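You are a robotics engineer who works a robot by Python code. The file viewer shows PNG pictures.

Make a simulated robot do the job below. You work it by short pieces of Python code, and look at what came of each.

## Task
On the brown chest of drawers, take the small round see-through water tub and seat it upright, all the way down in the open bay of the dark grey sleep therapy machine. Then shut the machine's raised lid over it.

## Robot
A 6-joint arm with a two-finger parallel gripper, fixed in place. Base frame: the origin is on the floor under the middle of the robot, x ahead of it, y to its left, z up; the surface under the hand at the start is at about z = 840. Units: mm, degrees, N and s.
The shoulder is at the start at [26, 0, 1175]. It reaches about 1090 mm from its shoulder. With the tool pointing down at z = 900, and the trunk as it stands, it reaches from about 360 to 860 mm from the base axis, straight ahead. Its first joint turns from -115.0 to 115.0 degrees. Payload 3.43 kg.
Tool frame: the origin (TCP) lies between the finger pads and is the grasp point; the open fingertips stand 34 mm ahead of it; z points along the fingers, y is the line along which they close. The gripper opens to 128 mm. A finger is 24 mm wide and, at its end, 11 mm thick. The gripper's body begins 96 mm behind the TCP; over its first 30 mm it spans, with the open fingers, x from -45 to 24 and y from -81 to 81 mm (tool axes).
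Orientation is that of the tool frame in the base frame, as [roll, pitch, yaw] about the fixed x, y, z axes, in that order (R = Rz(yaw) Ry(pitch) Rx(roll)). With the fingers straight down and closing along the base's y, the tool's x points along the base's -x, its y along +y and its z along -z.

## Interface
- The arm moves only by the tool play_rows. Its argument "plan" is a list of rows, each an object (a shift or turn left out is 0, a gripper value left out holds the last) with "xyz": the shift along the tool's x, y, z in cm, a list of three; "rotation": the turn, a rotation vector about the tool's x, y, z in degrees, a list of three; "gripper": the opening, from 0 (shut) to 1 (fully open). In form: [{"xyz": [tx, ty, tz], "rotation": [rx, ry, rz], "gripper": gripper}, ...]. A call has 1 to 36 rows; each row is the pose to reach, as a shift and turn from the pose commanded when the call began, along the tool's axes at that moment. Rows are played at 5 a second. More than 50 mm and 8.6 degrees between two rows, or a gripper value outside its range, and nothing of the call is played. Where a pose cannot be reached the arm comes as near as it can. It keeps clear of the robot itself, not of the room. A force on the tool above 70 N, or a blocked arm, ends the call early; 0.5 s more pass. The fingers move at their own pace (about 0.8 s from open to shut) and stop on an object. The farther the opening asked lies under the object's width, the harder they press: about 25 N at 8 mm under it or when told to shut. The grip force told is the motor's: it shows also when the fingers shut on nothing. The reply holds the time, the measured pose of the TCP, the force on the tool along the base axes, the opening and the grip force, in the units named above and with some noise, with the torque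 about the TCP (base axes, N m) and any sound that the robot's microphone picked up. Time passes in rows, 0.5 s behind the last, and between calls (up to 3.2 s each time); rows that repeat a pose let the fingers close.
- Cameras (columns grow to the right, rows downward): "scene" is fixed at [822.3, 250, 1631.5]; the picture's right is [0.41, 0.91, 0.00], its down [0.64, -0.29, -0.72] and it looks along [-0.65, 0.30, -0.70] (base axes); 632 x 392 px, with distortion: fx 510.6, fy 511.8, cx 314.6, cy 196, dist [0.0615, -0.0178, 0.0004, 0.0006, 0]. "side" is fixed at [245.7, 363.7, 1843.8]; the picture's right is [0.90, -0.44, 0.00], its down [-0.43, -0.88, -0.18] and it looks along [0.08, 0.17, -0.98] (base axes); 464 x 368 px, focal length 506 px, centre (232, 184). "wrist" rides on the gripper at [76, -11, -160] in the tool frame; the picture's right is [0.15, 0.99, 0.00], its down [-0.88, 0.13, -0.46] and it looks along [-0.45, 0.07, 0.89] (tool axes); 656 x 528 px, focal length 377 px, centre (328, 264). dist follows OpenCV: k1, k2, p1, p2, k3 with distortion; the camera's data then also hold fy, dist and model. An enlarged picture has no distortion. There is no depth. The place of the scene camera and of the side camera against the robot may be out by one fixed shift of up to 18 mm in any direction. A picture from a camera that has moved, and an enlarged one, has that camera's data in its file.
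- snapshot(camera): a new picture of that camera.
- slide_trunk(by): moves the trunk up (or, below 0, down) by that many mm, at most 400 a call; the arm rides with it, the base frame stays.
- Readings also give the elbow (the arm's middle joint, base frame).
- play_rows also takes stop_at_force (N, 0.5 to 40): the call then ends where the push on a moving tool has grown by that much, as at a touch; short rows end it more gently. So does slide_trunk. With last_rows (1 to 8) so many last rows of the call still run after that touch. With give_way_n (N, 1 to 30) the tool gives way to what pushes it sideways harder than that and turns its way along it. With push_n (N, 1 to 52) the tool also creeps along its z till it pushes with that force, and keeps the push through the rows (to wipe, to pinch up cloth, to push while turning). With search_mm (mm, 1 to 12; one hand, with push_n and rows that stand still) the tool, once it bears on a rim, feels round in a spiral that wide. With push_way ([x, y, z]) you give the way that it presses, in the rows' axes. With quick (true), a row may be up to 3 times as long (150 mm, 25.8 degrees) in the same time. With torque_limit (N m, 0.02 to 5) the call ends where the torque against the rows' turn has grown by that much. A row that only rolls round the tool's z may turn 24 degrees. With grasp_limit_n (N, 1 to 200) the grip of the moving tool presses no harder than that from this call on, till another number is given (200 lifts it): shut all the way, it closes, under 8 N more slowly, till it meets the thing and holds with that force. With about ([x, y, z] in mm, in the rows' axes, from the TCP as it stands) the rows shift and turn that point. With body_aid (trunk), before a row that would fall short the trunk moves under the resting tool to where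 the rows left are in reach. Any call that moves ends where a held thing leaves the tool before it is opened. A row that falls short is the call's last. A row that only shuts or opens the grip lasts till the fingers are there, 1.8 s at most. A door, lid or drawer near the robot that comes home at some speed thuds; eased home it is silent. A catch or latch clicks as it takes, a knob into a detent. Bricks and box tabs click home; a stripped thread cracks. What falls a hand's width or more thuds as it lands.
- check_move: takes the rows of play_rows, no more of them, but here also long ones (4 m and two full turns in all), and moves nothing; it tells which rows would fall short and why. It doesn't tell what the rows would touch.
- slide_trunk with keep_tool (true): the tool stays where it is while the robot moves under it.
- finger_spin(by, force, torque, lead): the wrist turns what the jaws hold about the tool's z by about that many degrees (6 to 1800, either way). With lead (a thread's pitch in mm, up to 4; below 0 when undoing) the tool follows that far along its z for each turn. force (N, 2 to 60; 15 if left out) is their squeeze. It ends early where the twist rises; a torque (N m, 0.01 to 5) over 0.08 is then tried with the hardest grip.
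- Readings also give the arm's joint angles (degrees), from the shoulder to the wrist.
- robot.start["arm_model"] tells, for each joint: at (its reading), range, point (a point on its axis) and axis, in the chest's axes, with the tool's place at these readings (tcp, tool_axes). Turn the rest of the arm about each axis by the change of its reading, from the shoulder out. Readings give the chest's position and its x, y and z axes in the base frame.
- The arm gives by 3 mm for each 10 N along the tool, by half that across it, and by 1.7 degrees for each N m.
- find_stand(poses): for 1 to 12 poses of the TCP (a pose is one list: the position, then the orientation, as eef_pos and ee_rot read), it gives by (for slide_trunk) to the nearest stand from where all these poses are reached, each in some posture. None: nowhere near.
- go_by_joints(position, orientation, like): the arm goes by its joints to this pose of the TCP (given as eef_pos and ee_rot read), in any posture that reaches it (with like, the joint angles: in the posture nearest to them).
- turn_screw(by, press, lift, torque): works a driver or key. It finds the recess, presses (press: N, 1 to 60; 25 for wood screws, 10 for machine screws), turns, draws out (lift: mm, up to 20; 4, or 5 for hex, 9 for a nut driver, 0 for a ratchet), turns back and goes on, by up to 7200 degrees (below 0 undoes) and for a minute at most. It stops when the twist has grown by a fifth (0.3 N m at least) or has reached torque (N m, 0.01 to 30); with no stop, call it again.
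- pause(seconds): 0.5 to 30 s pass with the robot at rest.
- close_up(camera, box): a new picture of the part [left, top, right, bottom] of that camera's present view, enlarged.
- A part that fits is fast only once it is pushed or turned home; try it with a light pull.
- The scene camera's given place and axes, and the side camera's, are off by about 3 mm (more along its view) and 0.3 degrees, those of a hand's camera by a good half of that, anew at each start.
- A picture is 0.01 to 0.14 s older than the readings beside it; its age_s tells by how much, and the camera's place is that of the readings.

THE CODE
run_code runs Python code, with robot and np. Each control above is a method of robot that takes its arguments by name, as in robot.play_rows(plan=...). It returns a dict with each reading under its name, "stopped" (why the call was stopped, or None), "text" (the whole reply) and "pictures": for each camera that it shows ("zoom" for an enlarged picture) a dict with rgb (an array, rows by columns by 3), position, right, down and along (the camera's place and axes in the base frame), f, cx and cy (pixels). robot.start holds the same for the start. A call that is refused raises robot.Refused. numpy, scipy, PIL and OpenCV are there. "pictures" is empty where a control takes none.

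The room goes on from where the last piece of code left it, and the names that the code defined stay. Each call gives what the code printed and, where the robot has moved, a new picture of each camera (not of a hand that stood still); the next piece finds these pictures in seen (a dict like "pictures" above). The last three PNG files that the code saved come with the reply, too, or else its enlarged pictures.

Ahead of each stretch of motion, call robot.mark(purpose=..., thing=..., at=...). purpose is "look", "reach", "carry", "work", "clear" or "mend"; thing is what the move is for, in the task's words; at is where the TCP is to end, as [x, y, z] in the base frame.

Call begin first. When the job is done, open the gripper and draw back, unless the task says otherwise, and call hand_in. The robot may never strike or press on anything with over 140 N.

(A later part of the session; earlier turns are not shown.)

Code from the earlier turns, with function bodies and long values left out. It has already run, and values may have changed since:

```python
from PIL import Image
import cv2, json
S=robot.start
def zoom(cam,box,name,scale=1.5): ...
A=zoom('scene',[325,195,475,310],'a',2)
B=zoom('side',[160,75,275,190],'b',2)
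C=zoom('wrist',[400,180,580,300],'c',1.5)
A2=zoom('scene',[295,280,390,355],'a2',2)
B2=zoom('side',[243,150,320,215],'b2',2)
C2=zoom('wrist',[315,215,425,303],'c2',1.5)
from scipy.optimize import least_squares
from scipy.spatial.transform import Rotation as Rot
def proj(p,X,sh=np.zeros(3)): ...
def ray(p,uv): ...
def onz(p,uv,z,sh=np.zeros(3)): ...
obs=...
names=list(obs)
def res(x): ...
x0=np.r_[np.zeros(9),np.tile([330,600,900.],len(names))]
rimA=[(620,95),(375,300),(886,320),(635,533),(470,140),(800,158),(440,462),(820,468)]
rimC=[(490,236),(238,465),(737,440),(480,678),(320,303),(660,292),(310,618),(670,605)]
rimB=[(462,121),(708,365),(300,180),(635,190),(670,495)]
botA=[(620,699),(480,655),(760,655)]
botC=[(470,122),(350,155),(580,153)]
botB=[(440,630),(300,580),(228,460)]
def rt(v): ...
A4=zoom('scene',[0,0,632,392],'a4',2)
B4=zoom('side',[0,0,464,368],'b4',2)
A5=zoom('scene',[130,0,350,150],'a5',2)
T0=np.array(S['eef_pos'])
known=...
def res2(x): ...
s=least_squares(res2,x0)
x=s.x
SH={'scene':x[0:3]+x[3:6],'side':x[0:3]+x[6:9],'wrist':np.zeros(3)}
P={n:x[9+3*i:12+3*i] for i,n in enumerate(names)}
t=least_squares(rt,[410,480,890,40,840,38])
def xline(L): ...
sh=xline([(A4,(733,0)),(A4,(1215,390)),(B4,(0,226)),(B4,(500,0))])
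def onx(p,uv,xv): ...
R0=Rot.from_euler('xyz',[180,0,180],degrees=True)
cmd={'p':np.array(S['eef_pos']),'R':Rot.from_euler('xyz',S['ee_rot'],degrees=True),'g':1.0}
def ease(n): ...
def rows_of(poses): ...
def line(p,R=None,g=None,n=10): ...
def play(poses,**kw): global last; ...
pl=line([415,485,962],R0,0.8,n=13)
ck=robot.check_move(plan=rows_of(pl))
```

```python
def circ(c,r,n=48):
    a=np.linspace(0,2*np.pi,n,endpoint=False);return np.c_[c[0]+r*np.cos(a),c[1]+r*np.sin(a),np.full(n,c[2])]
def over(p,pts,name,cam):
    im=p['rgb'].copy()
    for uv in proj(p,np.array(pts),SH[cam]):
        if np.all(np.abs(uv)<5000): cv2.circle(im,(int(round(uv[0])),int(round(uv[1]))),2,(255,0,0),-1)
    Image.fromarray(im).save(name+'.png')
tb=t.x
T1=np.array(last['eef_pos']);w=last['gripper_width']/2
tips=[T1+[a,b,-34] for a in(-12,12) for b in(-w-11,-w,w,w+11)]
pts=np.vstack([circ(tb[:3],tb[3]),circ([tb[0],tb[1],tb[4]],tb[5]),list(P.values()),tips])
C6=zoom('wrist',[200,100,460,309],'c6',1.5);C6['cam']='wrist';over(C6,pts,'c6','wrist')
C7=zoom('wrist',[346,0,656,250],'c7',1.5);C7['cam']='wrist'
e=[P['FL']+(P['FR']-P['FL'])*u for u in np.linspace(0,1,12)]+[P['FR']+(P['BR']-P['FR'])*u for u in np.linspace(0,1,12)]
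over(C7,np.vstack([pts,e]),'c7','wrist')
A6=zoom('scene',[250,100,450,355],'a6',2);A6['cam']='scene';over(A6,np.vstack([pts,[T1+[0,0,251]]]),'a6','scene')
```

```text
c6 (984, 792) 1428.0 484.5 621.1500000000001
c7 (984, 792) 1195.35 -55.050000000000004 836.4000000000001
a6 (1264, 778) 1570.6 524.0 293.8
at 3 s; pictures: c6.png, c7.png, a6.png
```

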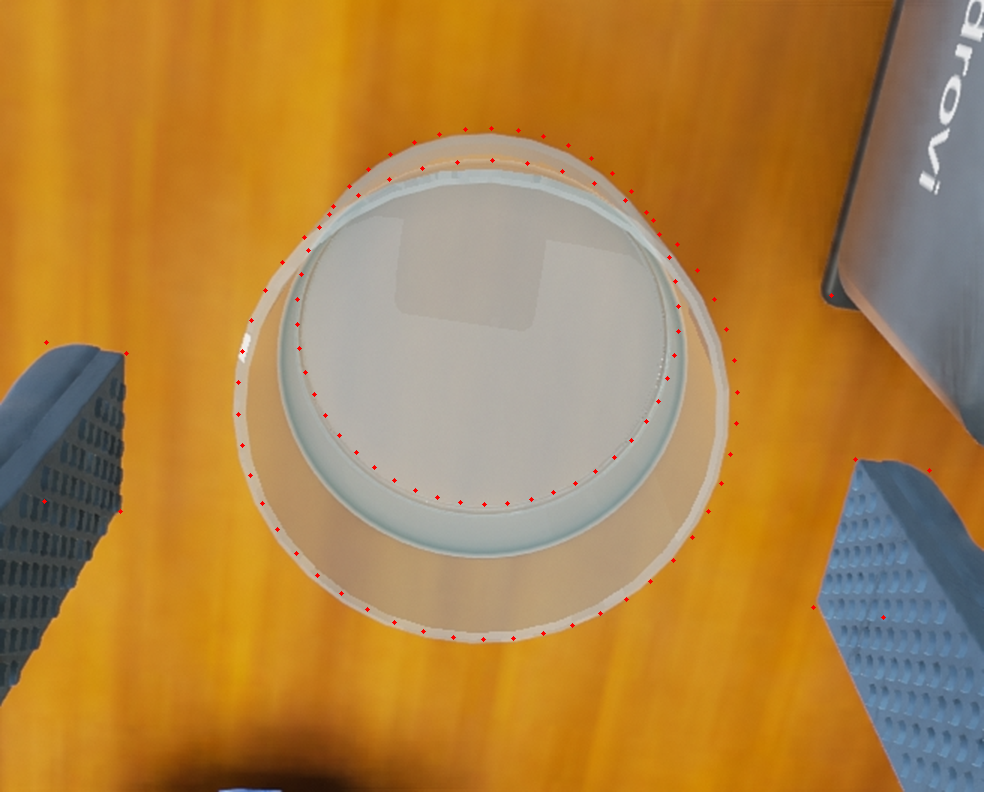

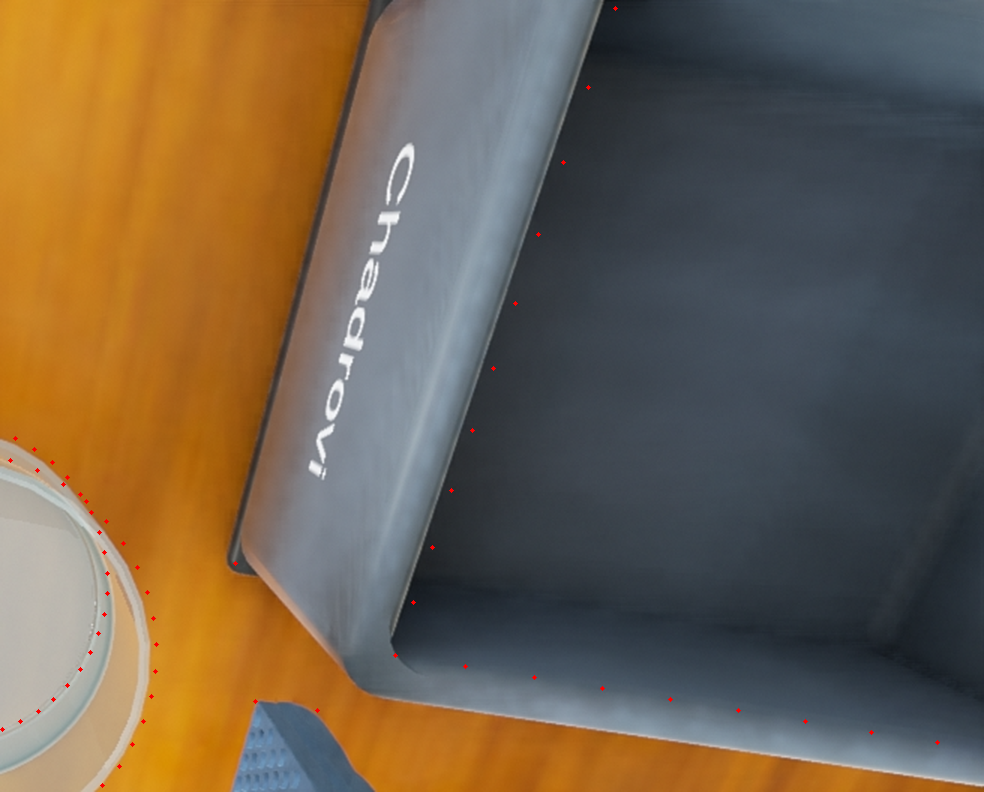

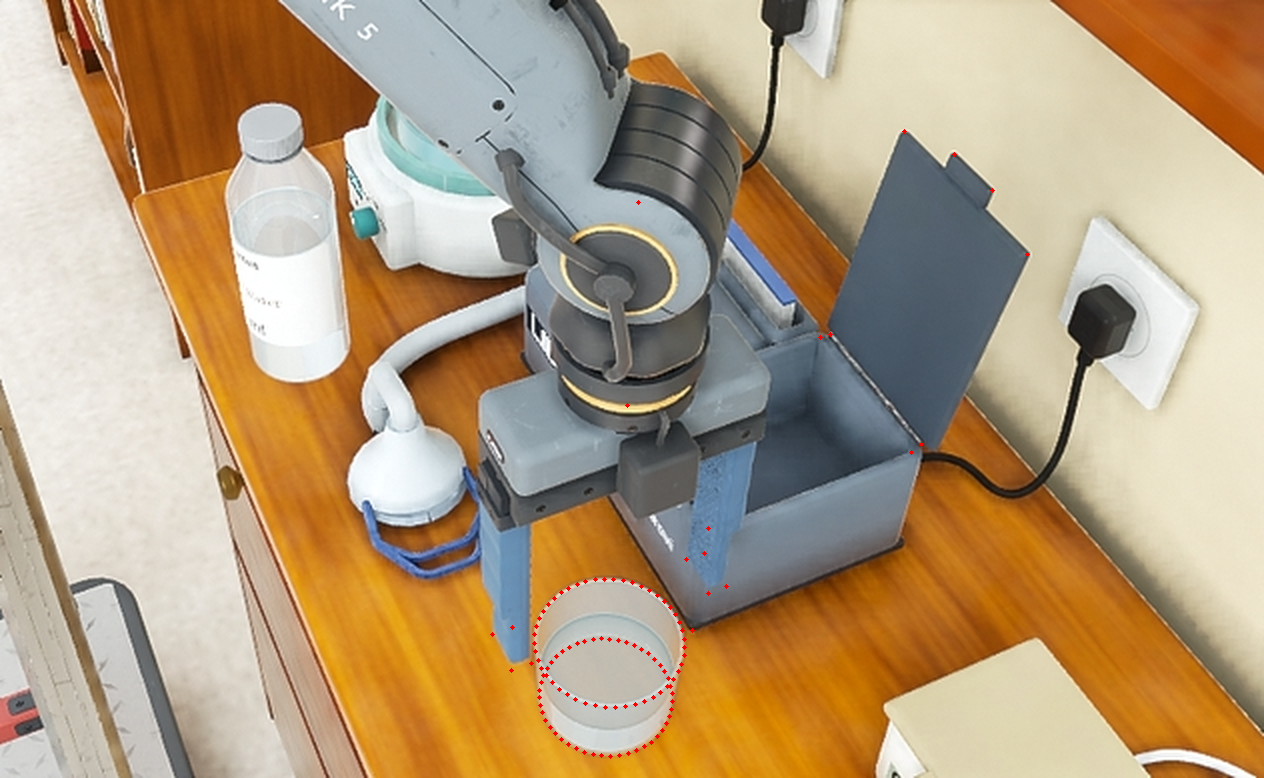

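```python
A7=zoom('scene',[285,260,405,335],'a7',2);A7['cam']='scene';over(A7,tips,'a7','scene')
B7=zoom('side',[230,85,380,250],'b7',2);B7['cam']='side';over(B7,[T1+[0,0,251]],'b7','side')
A8=zoom('scene',[200,0,420,240],'a8',2);A8['cam']='scene';over(A8,[T1+[0,0,251]],'a8','scene')
print(proj(A7,np.array(tips),SH['scene']))
```

```text
a7 (1264, 778) 5344.6 315.2 -666.0
b7 (928, 736) 2255.0 138.4 441.6
a8 (1264, 778) 1672.0 647.0 635.0
[[ 207.6  491.7]
 [ 272.9  466.5]
 [ 867.6  237.6]
 [ 927.8  214.4]
 [ 271.4  615.2]
 [ 337.7  589.1]
 [ 941.   351.4]
 [1002.1  327.3]]
at 3 s; pictures: a7.png, b7.png, a8.png
```

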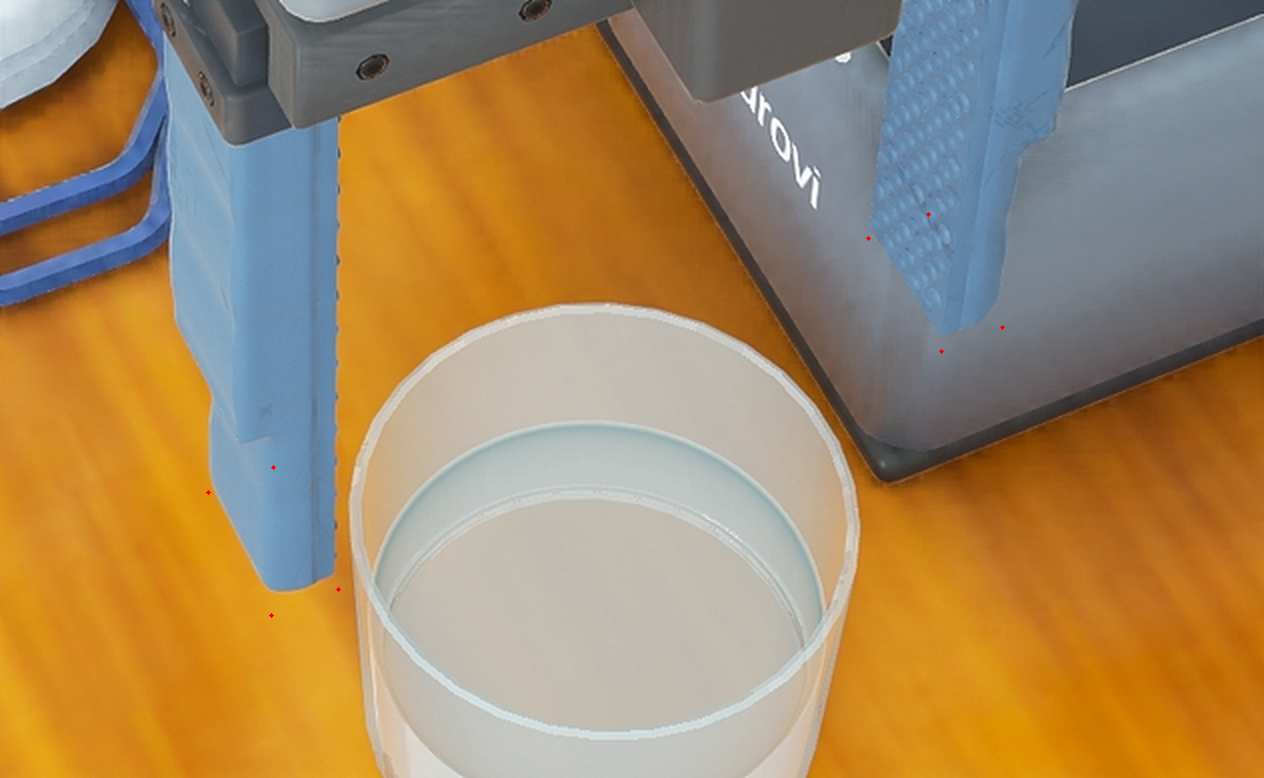

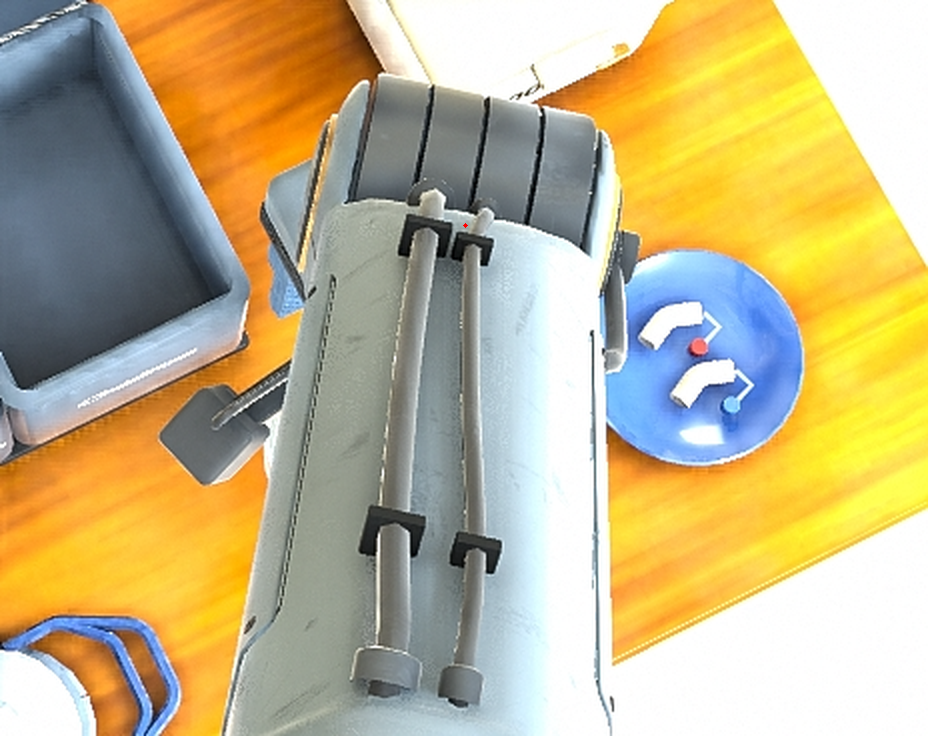

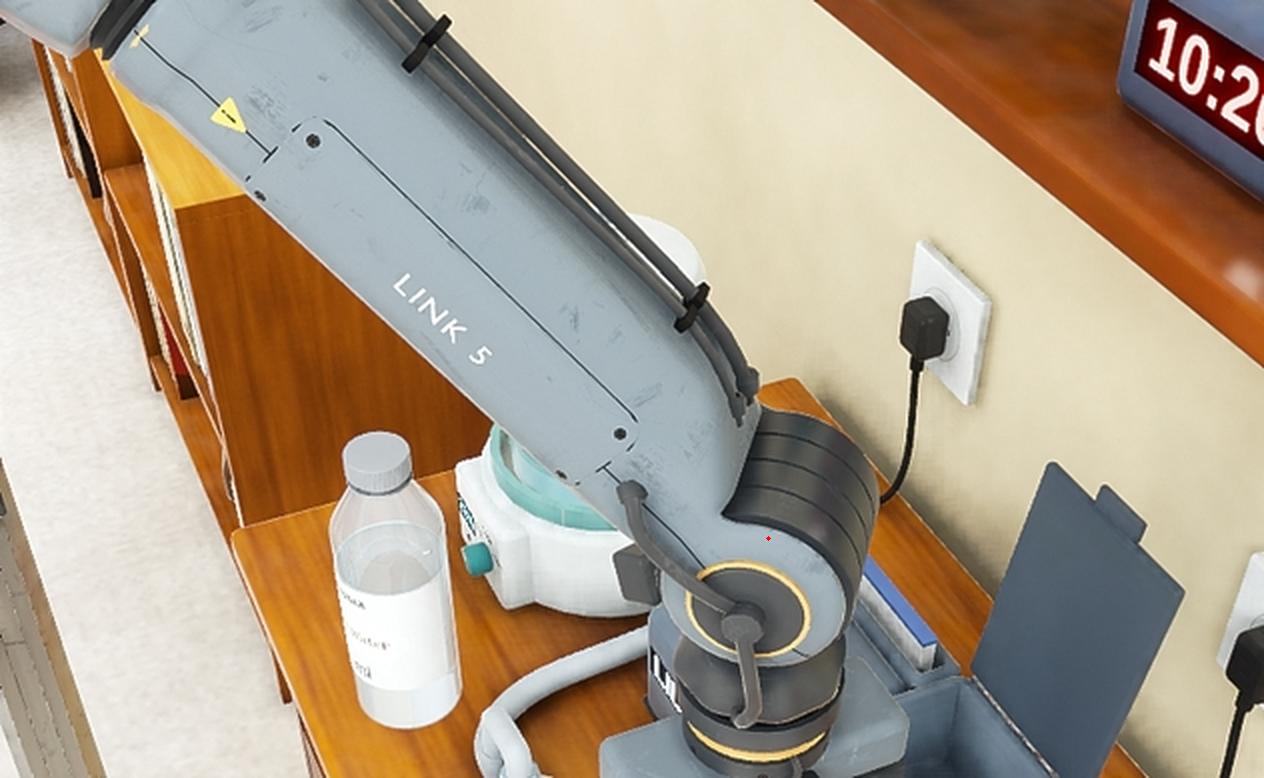

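```python
def adj(p,x):
    c=p['cam'];q=dict(p)
    sh={'scene':x[0:3]+x[3:6],'side':x[0:3]+x[6:9],'wrist':x[9:12]}[c]
    R=Rot.from_rotvec({'scene':x[12:15],'side':x[15:18],'wrist':x[18:21]}[c],degrees=True)
    q['position']=p['position']+sh
    for k in('right','down','along'): q[k]=R.apply(p[k])
    return q
obs2={k:list(v) for k,v in obs.items()}
obs2['base'].append((C6,(824,302)));obs2['FR'].append((C7,(387,667)))
kn=[(A5,(885,594),T0+[12,64,-34]),(A5,(852,545),T0+[-12,64,-34]),(A5,(430,714),T0+[12,-64,-34]),
(A7,(941,338),T1+[12,w,-34]),(A7,(868,226),T1+[-12,w,-34]),(A7,(337,574),T1+[12,-w,-34]),
(C6,(126,354),T1+[-12,-w,-34]),(C6,(857,461),T1+[-12,w,-34]),(C6,(816,604),T1+[12,w,-34])]
rim6=[(480,170),(233,410),(730,410),(480,643),(290,552),(660,567),(280,268),(690,283)]
bot6=[(480,133),(400,153),(570,153)]
N=len(names)
def res3(x):
    r=[]
    for i,n in enumerate(names):
        X=x[21+3*i:24+3*i]
        for p,uv in obs2[n]:
            r+=list((proj(adj(p,x),X)-uv)*np.linalg.norm(X-p['position'])/p['f'])
    for p,uv,X in kn: r+=list((proj(adj(p,x),X)-uv)*np.linalg.norm(X-p['position'])/p['f']/0.8)
    v=x[-6:]
    for p,L in((A2,rimA),(C2,rimC),(B2,rimB),(C6,rim6)):
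        q=adj(p,x)
        for uv in L: r.append((np.linalg.norm(onz(q,uv,v[2])[:2]-v[:2])-v[3])/0.6)
    for p,L in((A2,botA),(C2,botC),(B2,botB),(C6,bot6)):
        q=adj(p,x)
        for uv in L: r.append((np.linalg.norm(onz(q,uv,v[4])[:2]-v[:2])-v[5])/0.6)
    r+=list(x[:3]/12)+list(x[3:9]/3.5)+list(x[9:12]/2)+list(x[12:18]/0.3)+list(x[18:21]/0.18)
    return np.array(r)
s3=least_squares(res3,np.r_[np.zeros(21),np.concatenate([P[n] for n in names]),t.x]);X3=s3.x
np.set_printoptions(precision=2)
print(X3[:21],np.abs(s3.fun).max())
P={n:X3[21+3*i:24+3*i] for i,n in enumerate(names)}
for n in P: print(n,P[n])
tb=X3[-6:];print('tub',tb)
def xl(L):
    M=[];b=[]
    for p,uv in L:
        q=adj(p,X3);d=ray(q,uv);o=q['position']
        n=np.array([d[2],-d[1]]);n/=np.linalg.norm(n);M.append(n);b.append(n@o[1:])
    return np.linalg.lstsq(np.array(M),np.array(b),rcond=None)[:2]
print('shelf',xl([(A4,(733,0)),(A4,(1215,390)),(B4,(0,226)),(B4,(500,0))]))
print('front inner',xl([(C7,(603,0)),(C7,(393,630)),(A,(292,272)),(A,(447,508)),(B,(400,622)),(B,(685,486)),(C,(250,195)),(C,(150,540))]))
zr=P['FL'][2]
print('right inner',onz(adj(A,X3),(490,518),zr),onz(adj(A,X3),(895,363),zr))
print('left inner',onz(adj(C,X3),(280,176),zr),onz(adj(C,X3),(800,252),zr),onz(adj(B,X3),(380,615),zr))
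for z in (850,860,870):
    print(z,onz(adj(A,X3),(685,260),z),onz(adj(C,X3),(560,505),z),onz(adj(C7,X3),(880,645),z))
```

```text
[ 8.48 -4.1  -1.82  1.16 -1.52  1.62 -0.44  1.17 -1.78 -0.57  0.54  0.28 -0.05 -0.27  0.03  0.1   0.09  0.13 -0.2  -0.13 -0.16] 1.5889847611672645
base [399.98 549.59 843.92]
FL [292.78 556.97 929.21]
FR [392.64 556.4  930.1 ]
BL [292.88 691.53 929.96]
BR [393.52 689.58 930.15]
hL [294.03 698.03 931.49]
hR [391.47 697.77 931.45]
lidL [ 286.86  728.26 1075.83]
lidR [ 398.28  728.32 1075.84]
tabL [ 325.82  731.36 1087.81]
tabR [ 359.78  731.7  1087.81]
tub [416.63 484.46 897.37  40.79 842.3   37.92]
shelf (array([ 649.19, 1282.17]), array([1.6]))
front inner (array([555.87, 930.37]), array([0.49]))
right inner [393.2  564.5  929.21] [392.95 685.65 929.21]
left inner [292.5  561.38 929.21] [292.54 686.84 929.21] [292.44 560.5  929.21]
850 [284.2  700.97 850.  ] [397.27 700.67 850.  ] [393.94 703.55 850.  ]
860 [291.21 695.12 860.  ] [393.09 694.88 860.  ] [391.9  695.15 860.  ]
870 [298.22 689.28 870.  ] [388.9  689.09 870.  ] [389.87 686.75 870.  ]
at 3 s; pictures: none, as the robot has not moved
```

```python
G=np.array([416.6,484.5,884.])
robot.mark(purpose='reach',thing='water tub',at=list(G))
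pl=line(G,R0,None,n=6)+[(G,R0,0.0)]
r=play(pl,grasp_limit_n=14)
```

```text
time_s: 6.5
eef_pos: [417.1, 484.7, 882.8]
ee_rot: [-179.9, 0.0, -179.8]
force: [-0.6, -1.2, 0.8]
moment: [-0.01, 0.01, 0.0]
gripper_width: 80.6
gripper_force: 12.0
joint angles: [-51.2, 45.8, 0.0, 95.7, -0.1, 38.6, 51.2]
elbow: [234.4, 260.2, 1439.5]
joints allow a turn about the tool's z of: [120.0, -220.0]
trunk travel left (down, up): [-690.0, 100.0]
chest position: [27.4, -0.8, 1175.2]
chest axes: [[1.0, 0.0, 0.0], [0.0, 1.0, -0.0001], [0.0, 0.0001, 1.0]]
at 6 s; pictures: scene, wrist, side
```

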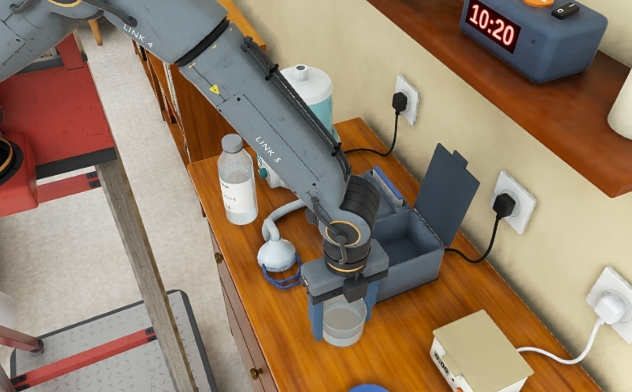

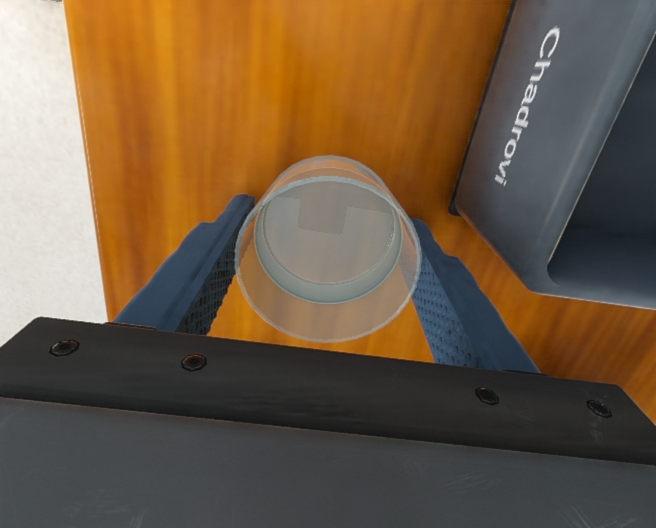

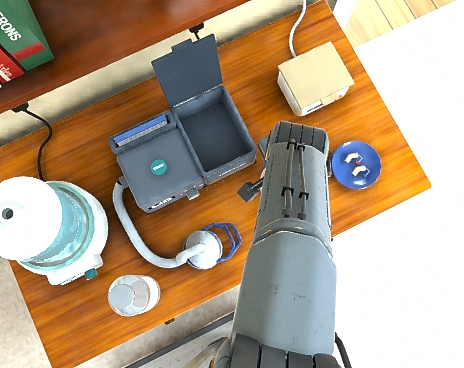

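```python
from scipy.interpolate import PchipInterpolator
def spline(W,n,R=None,g=None):
    W=np.vstack([cmd['p'],W]);d=np.r_[0,np.cumsum(np.linalg.norm(np.diff(W,axis=0),axis=1))]
    f=PchipInterpolator(d/d[-1],W);R=cmd['R'] if R is None else R
    rv=(cmd['R'].inv()*R).as_rotvec()
    return [(f(s),cmd['R']*Rot.from_rotvec(rv*s),None if g is None else cmd['g']+(g-cmd['g'])*s) for s in ease(n)]
pl=spline([[415,484,940],[406,489,977],[385,520,987],[353,570,987],[343,612,983]],18)
print(robot.check_move(plan=rows_of(pl))['text'])
robot.mark(purpose='carry',thing='water tub',at=[343,624,903])
r=play(pl)
```

```text
every row is in reach
time_s: 10.5
eef_pos: [342.6, 612.1, 982.0]
ee_rot: [-179.8, 0.1, -180.0]
force: [0.4, 0.2, -1.2]
moment: [0.02, 0.02, -0.01]
gripper_width: 80.6
gripper_force: 12.1
joint angles: [-62.6, 44.6, 0.0, 81.0, 0.0, 54.5, 62.5]
elbow: [176.4, 288.4, 1443.9]
joints allow a turn about the tool's z of: [110.0, -230.0]
trunk travel left (down, up): [-690.0, 100.0]
chest position: [27.4, -0.6, 1175.2]
chest axes: [[1.0, 0.0, 0.0], [0.0, 1.0, -0.0002], [0.0, 0.0002, 1.0]]
at 10 s; pictures: scene, wrist, side
```

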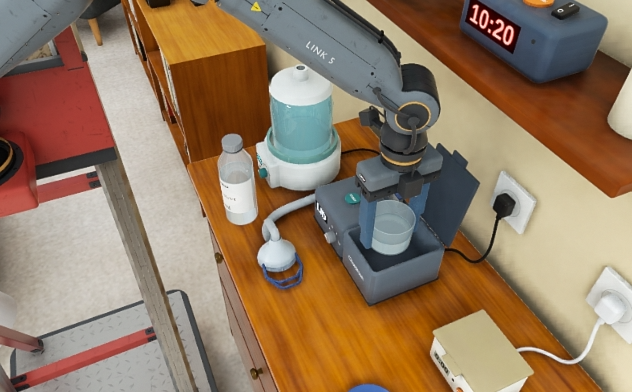

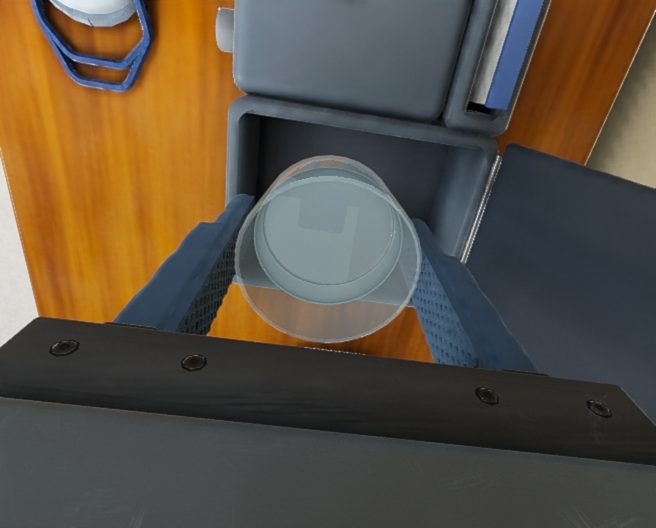

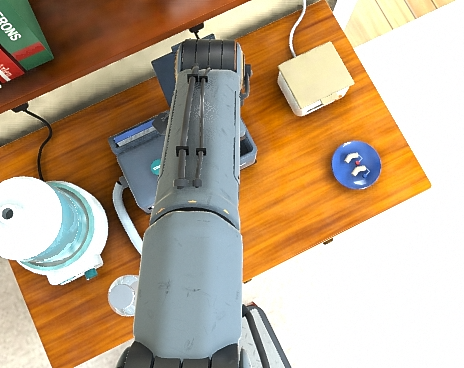

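```python
def over2(p,pts,name):
    im=p['rgb'].copy()
    for uv in proj(adj(p,X3),np.array(pts)):
        if np.all(np.abs(uv)<5000): cv2.circle(im,(int(round(uv[0])),int(round(uv[1]))),2,(255,0,0),-1)
    Image.fromarray(im).save(name+'.png')
def rect(x0,x1,y0,y1,z,n=12):
    u=np.linspace(0,1,n)
    return np.array([[x0+(x1-x0)*a,y,z] for a in u for y in(y0,y1)]+[[xx,y0+(y1-y0)*a,z] for a in u for xx in(x0,x1)])
T2=np.array(last['eef_pos'])
pts=np.vstack([rect(292.5,393,556,692,930),circ(T2+[0,0,14.5],40.8),circ(T2+[0,0,-40.5],38),[P['hL'],P['hR']]])
C8=zoom('wrist',[200,70,540,350],'c8',1.5);C8['cam']='wrist';over2(C8,np.vstack([pts,rect(292.5,393,556,692,862,3)]),'c8')
A9=zoom('scene',[320,150,500,310],'a9',2);A9['cam']='scene';over2(A9,pts,'a9')
```

```text
c8 (984, 792) 1067.25 373.20000000000005 548.7
a9 (1264, 778) 2497.8 169.2 224.2
at 10 s; pictures: c8.png, a9.png
```

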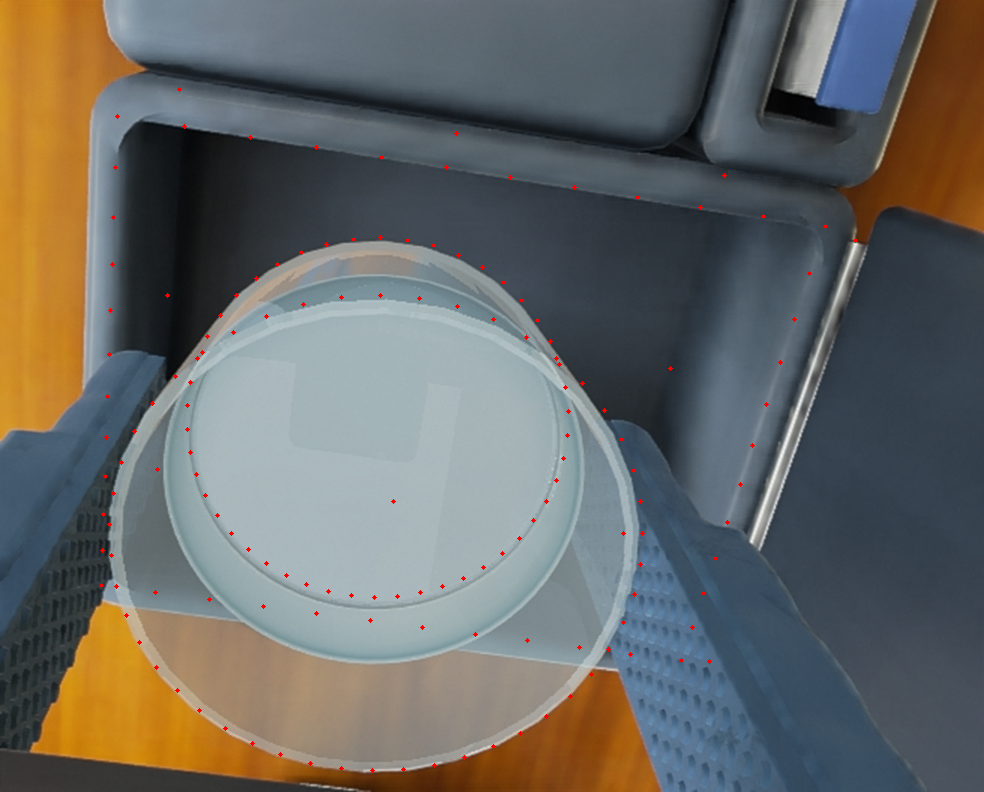

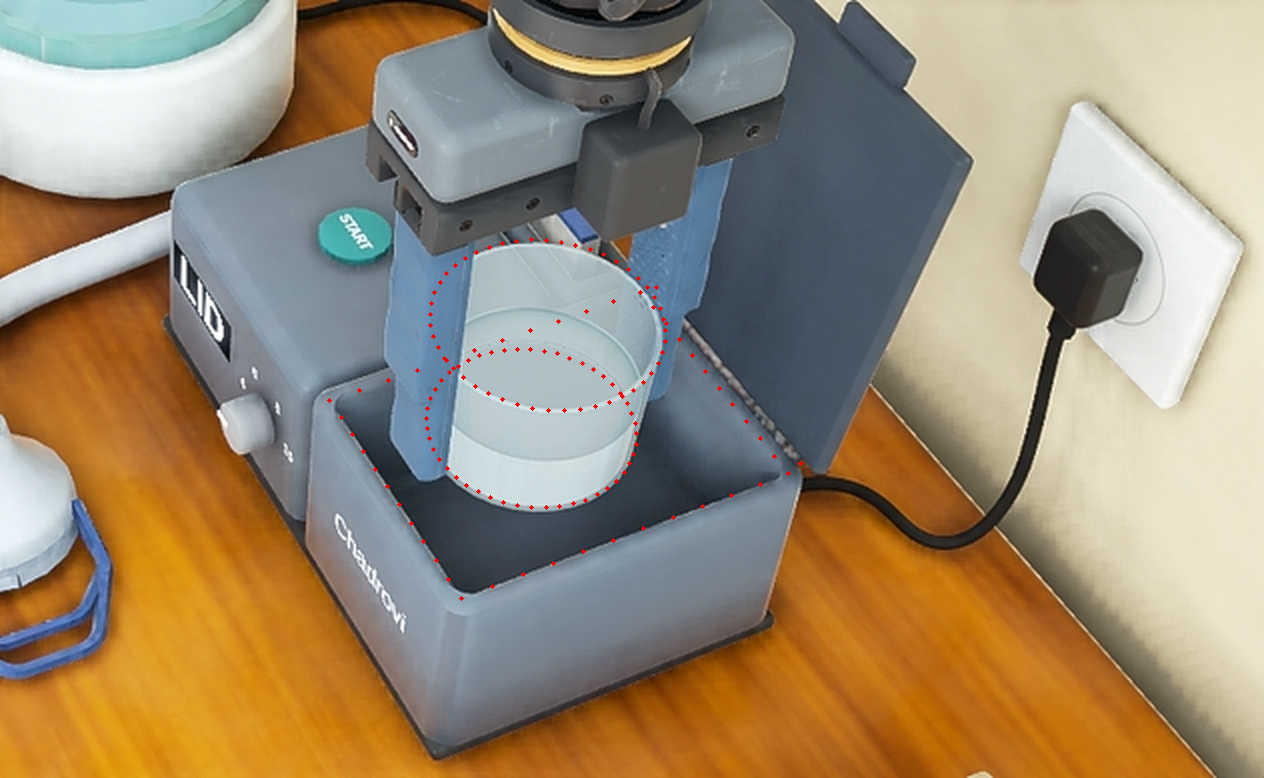

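```python
robot.mark(purpose='carry',thing='water tub',at=[343,623.5,903])
pl=spline([[343,620,972],[343,623.5,955],[343,623.5,926]],7)
r=play(pl)
if not r['stopped'] and np.linalg.norm(r['force'])<5:
    pl=[(np.array([343,623.5,z]),R0,None) for z in np.r_[np.arange(922,909,-4),np.arange(908,885,-2)]]
    r=play(pl,stop_at_force=4)
```

```text
time_s: 12.1
eef_pos: [342.6, 624.7, 923.8]
ee_rot: [-179.8, 0.1, -180.0]
force: [0.4, 0.4, -2.0]
moment: [-0.03, -0.01, 0.02]
gripper_width: 80.6
gripper_force: 12.5
joint angles: [-63.0, 50.4, 0.0, 79.0, 0.0, 50.8, 62.9]
elbow: [184.6, 312.2, 1411.3]
joints allow a turn about the tool's z of: [110.0, -230.0]
trunk travel left (down, up): [-690.0, 100.0]
chest position: [27.4, -0.6, 1175.2]
chest axes: [[1.0, 0.0, 0.0], [0.0, 1.0, -0.0002], [0.0, 0.0002, 1.0]]
time_s: 14.0
eef_pos: [344.5, 623.4, 909.1]
ee_rot: [-179.8, 0.1, -180.0]
force: [-0.3, -1.1, -1.6]
moment: [0.02, 0.01, -0.03]
gripper_width: 80.6
gripper_force: 12.1
joint angles: [-63.0, 51.7, 0.0, 79.0, 0.0, 49.4, 63.0]
elbow: [187.0, 318.9, 1402.3]
joints allow a turn about the tool's z of: [110.0, -230.0]
trunk travel left (down, up): [-690.0, 100.0]
chest position: [27.4, -0.7, 1175.2]
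chest axes: [[1.0, 0.0, 0.0], [0.0, 1.0, -0.0002], [0.0, 0.0002, 1.0]]
stopped in row 7: the force on the tool changed by as much as was asked; the commanded pose now lies on the row's line, as far along as the tool got
at 14 s; pictures: scene, wrist, side
```

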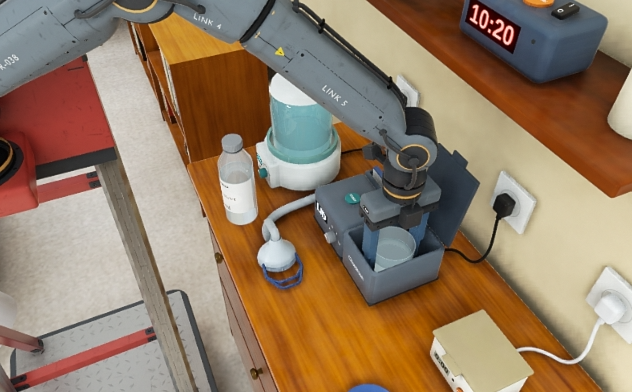

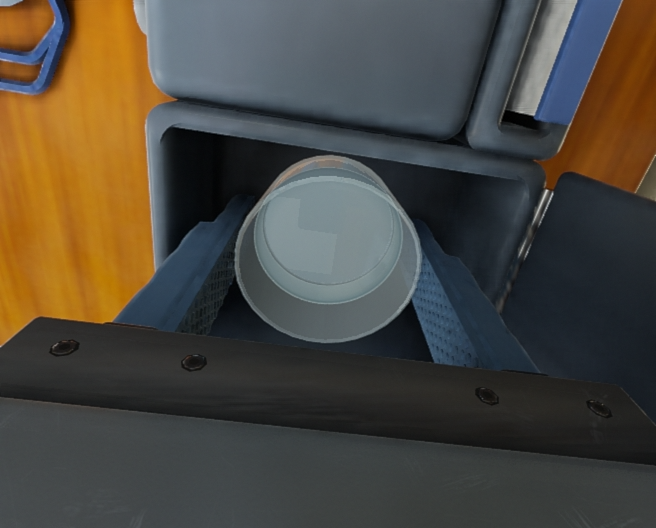

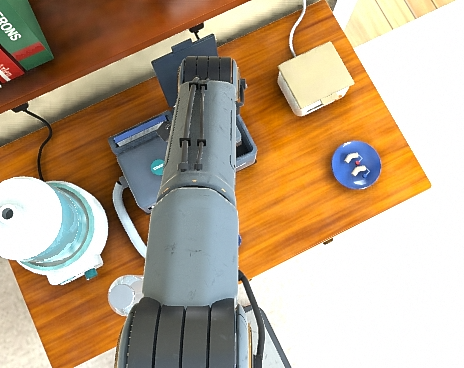

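```python
cmd['p']=np.array([343,623.5,909.1]);cmd['R']=R0
robot.mark(purpose='carry',thing='water tub',at=[343,623.5,906])
r=play([(np.array([343,623.5,z]),R0,None) for z in (908,907,906)])
```

```text
time_s: 14.6
eef_pos: [344.5, 623.5, 909.0]
ee_rot: [-179.8, 0.1, -180.0]
force: [-1.4, -1.1, 5.1]
moment: [-0.03, 0.02, 0.01]
gripper_width: 80.6
gripper_force: 12.4
joint angles: [-63.0, 51.8, 0.0, 78.9, 0.0, 49.4, 63.0]
elbow: [185.8, 316.4, 1402.7]
joints allow a turn about the tool's z of: [110.0, -230.0]
trunk travel left (down, up): [-690.0, 100.0]
chest position: [27.2, -0.9, 1175.2]
chest axes: [[1.0, 0.0, 0.0001], [0.0, 1.0, 0.0001], [-0.0001, -0.0001, 1.0]]
at 15 s; pictures: scene, wrist, side
```

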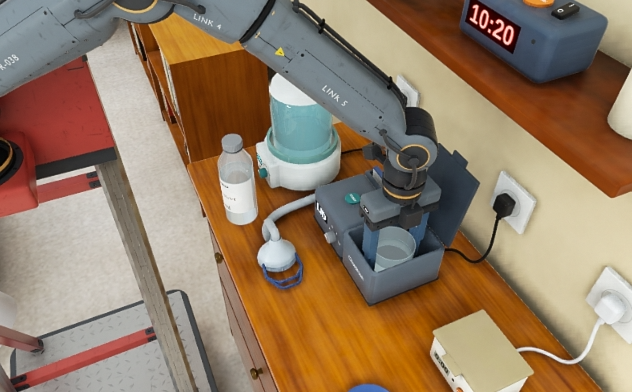

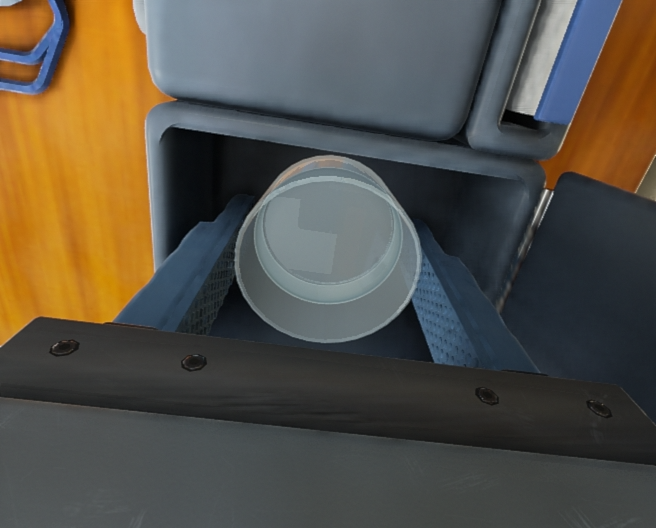

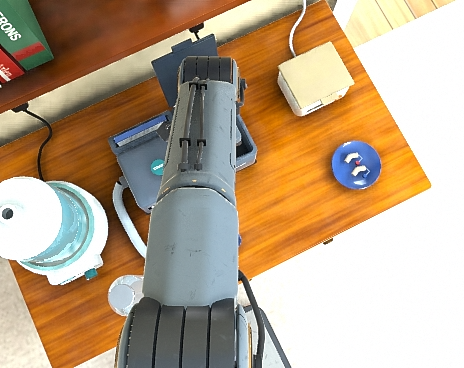

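```python
H=np.array([698.,931.5]);PHI=42.
def Rt(phi): return Rot.from_euler('x',phi,degrees=True)*R0
def ax(phi):
    a=np.radians(phi);return np.array([np.cos(a),np.sin(a)]),np.array([np.sin(a),-np.cos(a)])
def un(th):
    a=np.radians(th);return np.array([-np.cos(a),np.sin(a)]),np.array([np.sin(a),np.cos(a)])
def dens(poly,step=2):
    poly=np.array(poly,float);o=[]
    for a,b in zip(poly,np.roll(poly,-1,0)):
        o+=list(np.linspace(a,b,max(2,int(np.linalg.norm(b-a)/step))))
    return np.array(o)
def hand(p,phi,g):
    ey,ez=ax(phi);h=g/2
    f=[(h,34),(h+11,34),(h+12,-9),(h+17,-10),(h+18,-110),(h,-110)]
    a=np.linspace(0,2*np.pi,40)
    parts={'far':f,'near':[(-u,v) for u,v in f],'body':[(-64,-96),(64,-96),(64,-155),(-64,-155)],'neck':[(-38,-155),(38,-155),(38,-251),(-38,-251)],
      'wrist':[(39*np.cos(u)+16*np.sign(np.cos(u)),-251+39*np.sin(u)) for u in a]}
    return {k:p+dens(v)@np.array([ey,ez]) for k,v in parts.items()}
def lidpoly(th):
    u,n=un(th);return H+dens([(0,-1),(160,-1),(160,5.5),(0,5.5)])@np.array([u,n])
from scipy.spatial.distance import cdist
obst={'shelf':dens([(649,1282),(820,1282),(820,1450),(649,1450)]),'bay':np.vstack([dens([(549,843),(556,843),(556,930),(549,930)]),dens([(692,843),(699,843),(699,930),(692,930)])]),'tub':dens([(585.5,868),(661.5,868),(664.3,923.5),(582.7,923.5)])}
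def clear(p,phi,g,th):
    hd=hand(p,phi,g);o=dict(obst,lid=lidpoly(th));out=[]
    for k,v in o.items():
        d={n:cdist(q,v).min() for n,q in hd.items()};n=min(d,key=d.get);out.append(f'{k}:{n} {d[n]:.0f}')
    return ' | '.join(out)
D=22
def fartip(th,slack=0):
    ey,ez=ax(PHI);u,n=un(th)
    if th>=90-PHI: return H+160*u+5.5*n+D*ez+slack*ey
    return H+(160-D)*u+(5.5+slack)*n
def tcp(F,g):
    ey,ez=ax(PHI);return F-g/2*ey-34*ez
TH0=101.3
print('tab mid',H+160*un(TH0)[0]+2.2*un(TH0)[1])
hook=tcp(fartip(TH0,9),72);print('hook',hook)
ez=ax(PHI)[1]
pre=hook-32*ez
Wp=np.array([[623.5,907,0,88],[623.5,935,0,88],[623,966,0,88],[616,988,5,88],[611,1030,18,84],[622,1080,32,77],[652,1106,40,72],[*pre,42,72]])
dd=np.r_[0,np.cumsum(np.linalg.norm(np.diff(Wp[:,:3]*[1,1,3.5],axis=0),axis=1))]
f=PchipInterpolator(dd/dd[-1],Wp)
Q=f(ease(19))
for q in Q: print(q,clear(q[:2],q[2],q[3],TH0))
print(clear(hook,PHI,72,TH0))
XL=342.8
plA=[(np.array([343.6 if q[1]<970 else XL,q[0],q[1]]),Rt(q[2]),q[3]/128) for q in Q]
print(robot.check_move(plan=rows_of(plA))['text'])
def gap(th): return float(np.interp(th,[0,62,88,TH0],[32,32,48,66]))
ths=[101,95,88,80,70,60,48,35,20,10,0]
for th in ths: print(th,tcp(fartip(th),gap(th)),clear(tcp(fartip(th),gap(th)),PHI,gap(th),th),'near-lid',cdist(hand(tcp(fartip(th),gap(th)),PHI,gap(th))['near'],lidpoly(th)).min().round())
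print(robot.check_move(plan=rows_of(plA+[(np.r_[XL,tcp(fartip(th),gap(th))],Rt(PHI),None) for th in ths]))['text'])
```

```text
tab mid [ 731.51 1087.97]
hook [ 706.65 1078.17]
[623.5  909.07   0.    88.  ] shelf:wrist 83 | bay:near 6 | tub:far 3 | lid:far 12
[623.5  915.23   0.    88.  ] shelf:wrist 77 | bay:near 6 | tub:far 3 | lid:far 12
[623.5  925.31   0.    88.  ] shelf:wrist 67 | bay:near 8 | tub:far 3 | lid:far 13
[623.49 939.09   0.    88.  ] shelf:wrist 53 | bay:near 12 | tub:far 3 | lid:far 16
[623.26 956.64   0.    88.  ] shelf:wrist 36 | bay:near 12 | tub:far 3 | lid:far 19
[621.29 973.97   0.92  88.  ] shelf:wrist 20 | bay:near 14 | tub:near 16 | lid:far 22
[615.63 990.07   5.55  87.98] shelf:wrist 19 | bay:near 22 | tub:near 29 | lid:far 29
[ 612.92 1006.29   10.41   86.93] shelf:wrist 32 | bay:near 34 | tub:near 42 | lid:far 34
[ 611.2  1022.69   15.76   84.89] shelf:wrist 53 | bay:near 47 | tub:near 54 | lid:far 39
[ 611.57 1040.2    20.93   82.78] shelf:wrist 73 | bay:near 63 | tub:near 67 | lid:far 43
[ 614.85 1058.42   25.95   80.33] shelf:body 72 | bay:near 80 | tub:near 82 | lid:far 44
[ 619.97 1074.93   30.53   77.83] shelf:body 67 | bay:near 98 | tub:near 97 | lid:far 44
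[ 627.66 1089.5    34.63   75.28] shelf:body 63 | bay:near 116 | tub:near 110 | lid:far 41
[ 640.67 1102.12   38.18   72.79] shelf:body 54 | bay:near 134 | tub:near 123 | lid:far 34
[ 653.71 1106.     40.18   72.  ] shelf:body 46 | bay:near 131 | tub:near 126 | lid:far 27
[ 665.93 1105.59   41.22   72.  ] shelf:body 40 | bay:near 125 | tub:near 126 | lid:far 20
[ 676.24 1104.23   41.77   72.  ] shelf:body 34 | bay:near 121 | tub:near 124 | lid:far 14
[ 682.93 1102.64   41.96   72.  ] shelf:body 31 | bay:near 118 | tub:near 123 | lid:far 13
[ 685.24 1101.95   42.     72.  ] shelf:body 30 | bay:near 117 | tub:near 122 | lid:far 13
shelf:body 46 | bay:near 91 | tub:near 102 | lid:far 9
every row is in reach
101 [ 701.53 1074.48] shelf:body 50 | bay:near 90 | tub:near 100 | lid:far 0 near-lid 15.0
95 [ 688.04 1080.1 ] shelf:body 47 | bay:near 99 | tub:near 106 | lid:far 0 near-lid 17.0
88 [ 672.05 1084.45] shelf:body 52 | bay:near 108 | tub:near 112 | lid:far 0 near-lid 16.0
80 [ 651.6  1084.53] shelf:body 66 | bay:near 115 | tub:near 114 | lid:far 0 near-lid 18.0
70 [ 626.7 1080.3] shelf:body 88 | bay:near 123 | tub:near 112 | lid:far 0 near-lid 19.0
60 [ 602.84 1071.03] shelf:body 111 | bay:near 110 | tub:near 104 | lid:far 0 near-lid 20.0
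48 [ 575.11 1052.3 ] shelf:body 145 | bay:near 82 | tub:near 86 | lid:far 0 near-lid 26.0
35 [ 553.47 1029.72] shelf:body 176 | bay:near 56 | tub:near 68 | lid:far 0 near-lid 21.0
20 [535.56 998.43] shelf:body 210 | bay:near 27 | tub:near 53 | lid:far 0 near-lid 16.0
10 [528.41 975.44] shelf:body 231 | bay:near 14 | tub:far 42 | lid:far 0 near-lid 13.0
0 [525.36 951.56] shelf:body 249 | bay:far 8 | tub:far 25 | lid:far 0 near-lid 11.0
every row is in reach
at 15 s; pictures: scene, wrist, side
```

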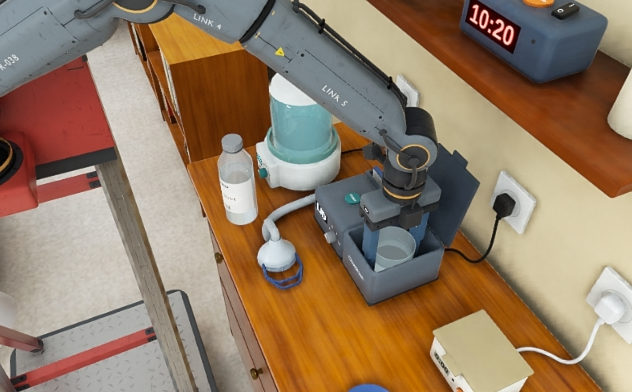

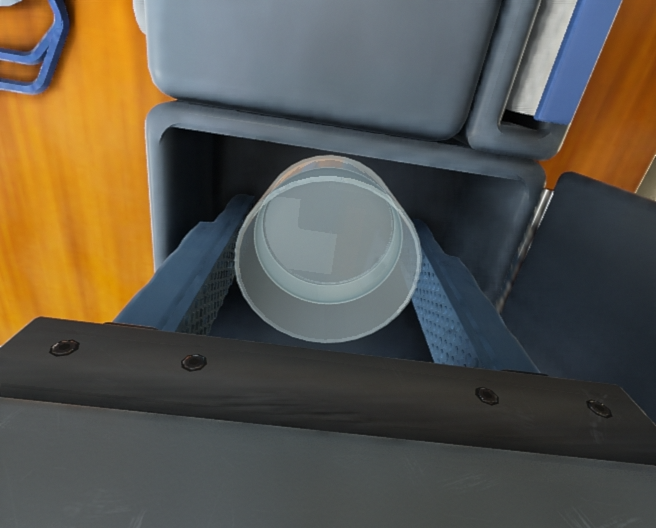

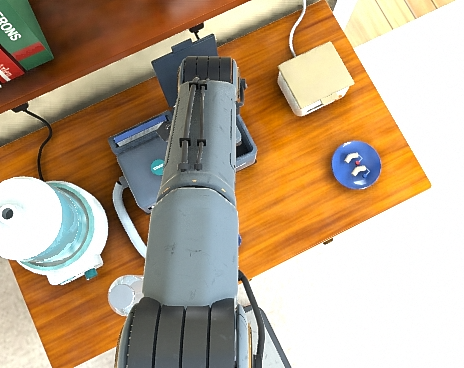

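```python
robot.mark(purpose='clear',thing='water tub',at=[343,620,975])
r=play([(cmd['p'].copy(),R0,89/128)])
pre=hook-28*ez
Wp=np.array([[623.5,907,0,89],[623.5,938,0,89],[622.6,958,1.4,89],[619,976,5,89],[614,996,10.5,89],[611,1030,20,84],[622,1078,33,77],[652,1102,40.5,72],[*pre,42,72]])
dd=np.r_[0,np.cumsum(np.linalg.norm(np.diff(Wp[:,:3]*[1,1,3.5],axis=0),axis=1))]
Q=PchipInterpolator(dd/dd[-1],Wp)(ease(20))
for q in Q[3:9]: print(q,clear(q[:2],q[2],q[3],TH0))
plA=[(np.array([XL,q[0],q[1]]),Rt(q[2]),q[3]/128) for q in Q]
if 85<r['gripper_width']<94 and np.linalg.norm(r['force'])<4:
    robot.mark(purpose='reach',thing="machine's raised lid",at=[XL,*hook])
    r=play(plA)
```

```text
time_s: 16.2
eef_pos: [344.5, 623.9, 908.9]
ee_rot: [-179.8, 0.1, -180.0]
force: [0.5, 0.5, 0.1]
mean force: [-0.11, 0.03, -0.13]
moment: [0.03, -0.01, 0.01]
gripper_width: 88.6
gripper_force: 0.1
joint angles: [-63.1, 51.8, 0.0, 78.9, 0.0, 49.5, 63.0]
elbow: [185.8, 316.4, 1402.7]
joints allow a turn about the tool's z of: [110.0, -230.0]
trunk travel left (down, up): [-690.0, 100.0]
chest position: [27.4, -0.7, 1175.2]
chest axes: [[1.0, 0.0, 0.0], [0.0, 1.0, -0.0002], [0.0, 0.0002, 1.0]]
[623.5  935.66   0.    89.  ] shelf:wrist 57 | bay:near 11 | tub:far 4 | lid:far 15
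[623.09 950.8    0.67  89.  ] shelf:wrist 42 | bay:near 12 | tub:far 4 | lid:far 18
[621.25 966.57   2.81  89.  ] shelf:wrist 29 | bay:near 11 | tub:near 8 | lid:far 19
[617.5  981.83   6.47  89.  ] shelf:wrist 27 | bay:near 16 | tub:near 20 | lid:far 25
[613.86 997.05  10.79  88.99] shelf:wrist 36 | bay:near 25 | tub:near 32 | lid:far 30
[ 611.89 1013.35   15.35   87.06] shelf:wrist 52 | bay:near 38 | tub:near 45 | lid:far 36
time_s: 20.7
eef_pos: [341.8, 688.5, 1098.6]
ee_rot: [138.2, 0.0, 179.9]
force: [0.2, 0.3, -0.4]
moment: [-0.01, 0.03, 0.0]
gripper_width: 73.9
gripper_force: 0.1
joint angles: [-58.7, 31.4, 0.0, 96.6, 55.4, 24.7, 13.0]
elbow: [156.8, 218.7, 1511.3]
joints allow a turn about the tool's z of: [160.0, -180.0]
trunk travel left (down, up): [-690.0, 100.0]
chest position: [27.4, -0.8, 1175.2]
chest axes: [[1.0, 0.0, 0.0], [0.0, 1.0, -0.0001], [0.0, 0.0001, 1.0]]
at 21 s; pictures: scene, wrist, side
```

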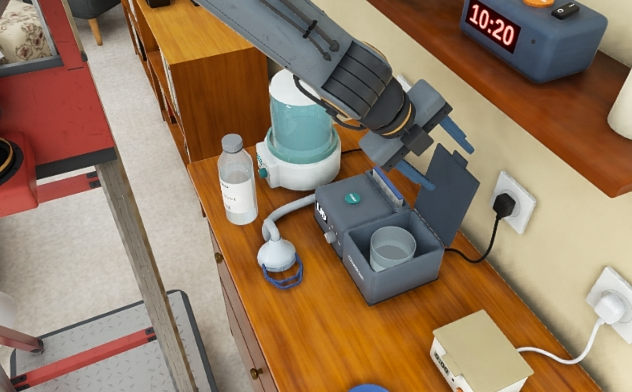

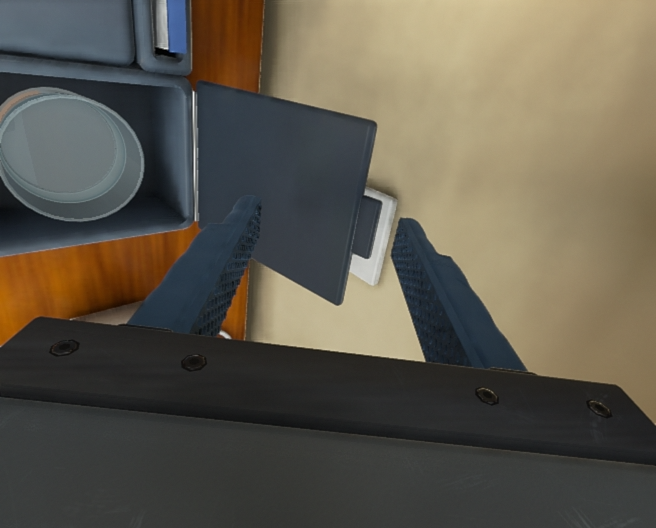

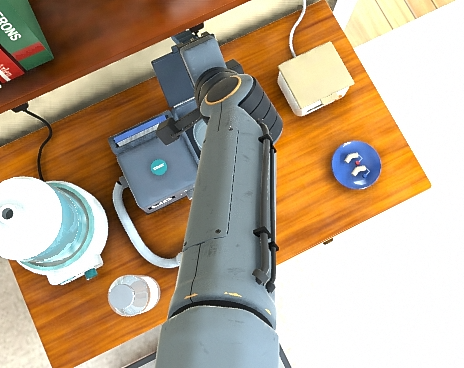

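```python
pts=np.vstack([circ([344.3,623.6,923.5],40.8),circ([344.3,623.6,868.5],38),list(P.values())])
C9=zoom('wrist',[0,40,440,340],'c9',1.5);C9['cam']='wrist';over2(C9,pts,'c9')
A10=zoom('scene',[320,100,500,310],'a10',2);A10['cam']='scene';over2(A10,pts,'a10')
C10=zoom('wrist',[300,165,440,280],'c10',1.5);C10['cam']='wrist';over2(C10,pts,'c10')
```

```text
c9 (984, 792) 843.75 733.5 561.45
a10 (1264, 778) 1903.6 279.0 356.2
c10 (984, 792) 2598.45 202.79999999999998 681.75
at 21 s; pictures: c9.png, a10.png, c10.png
```

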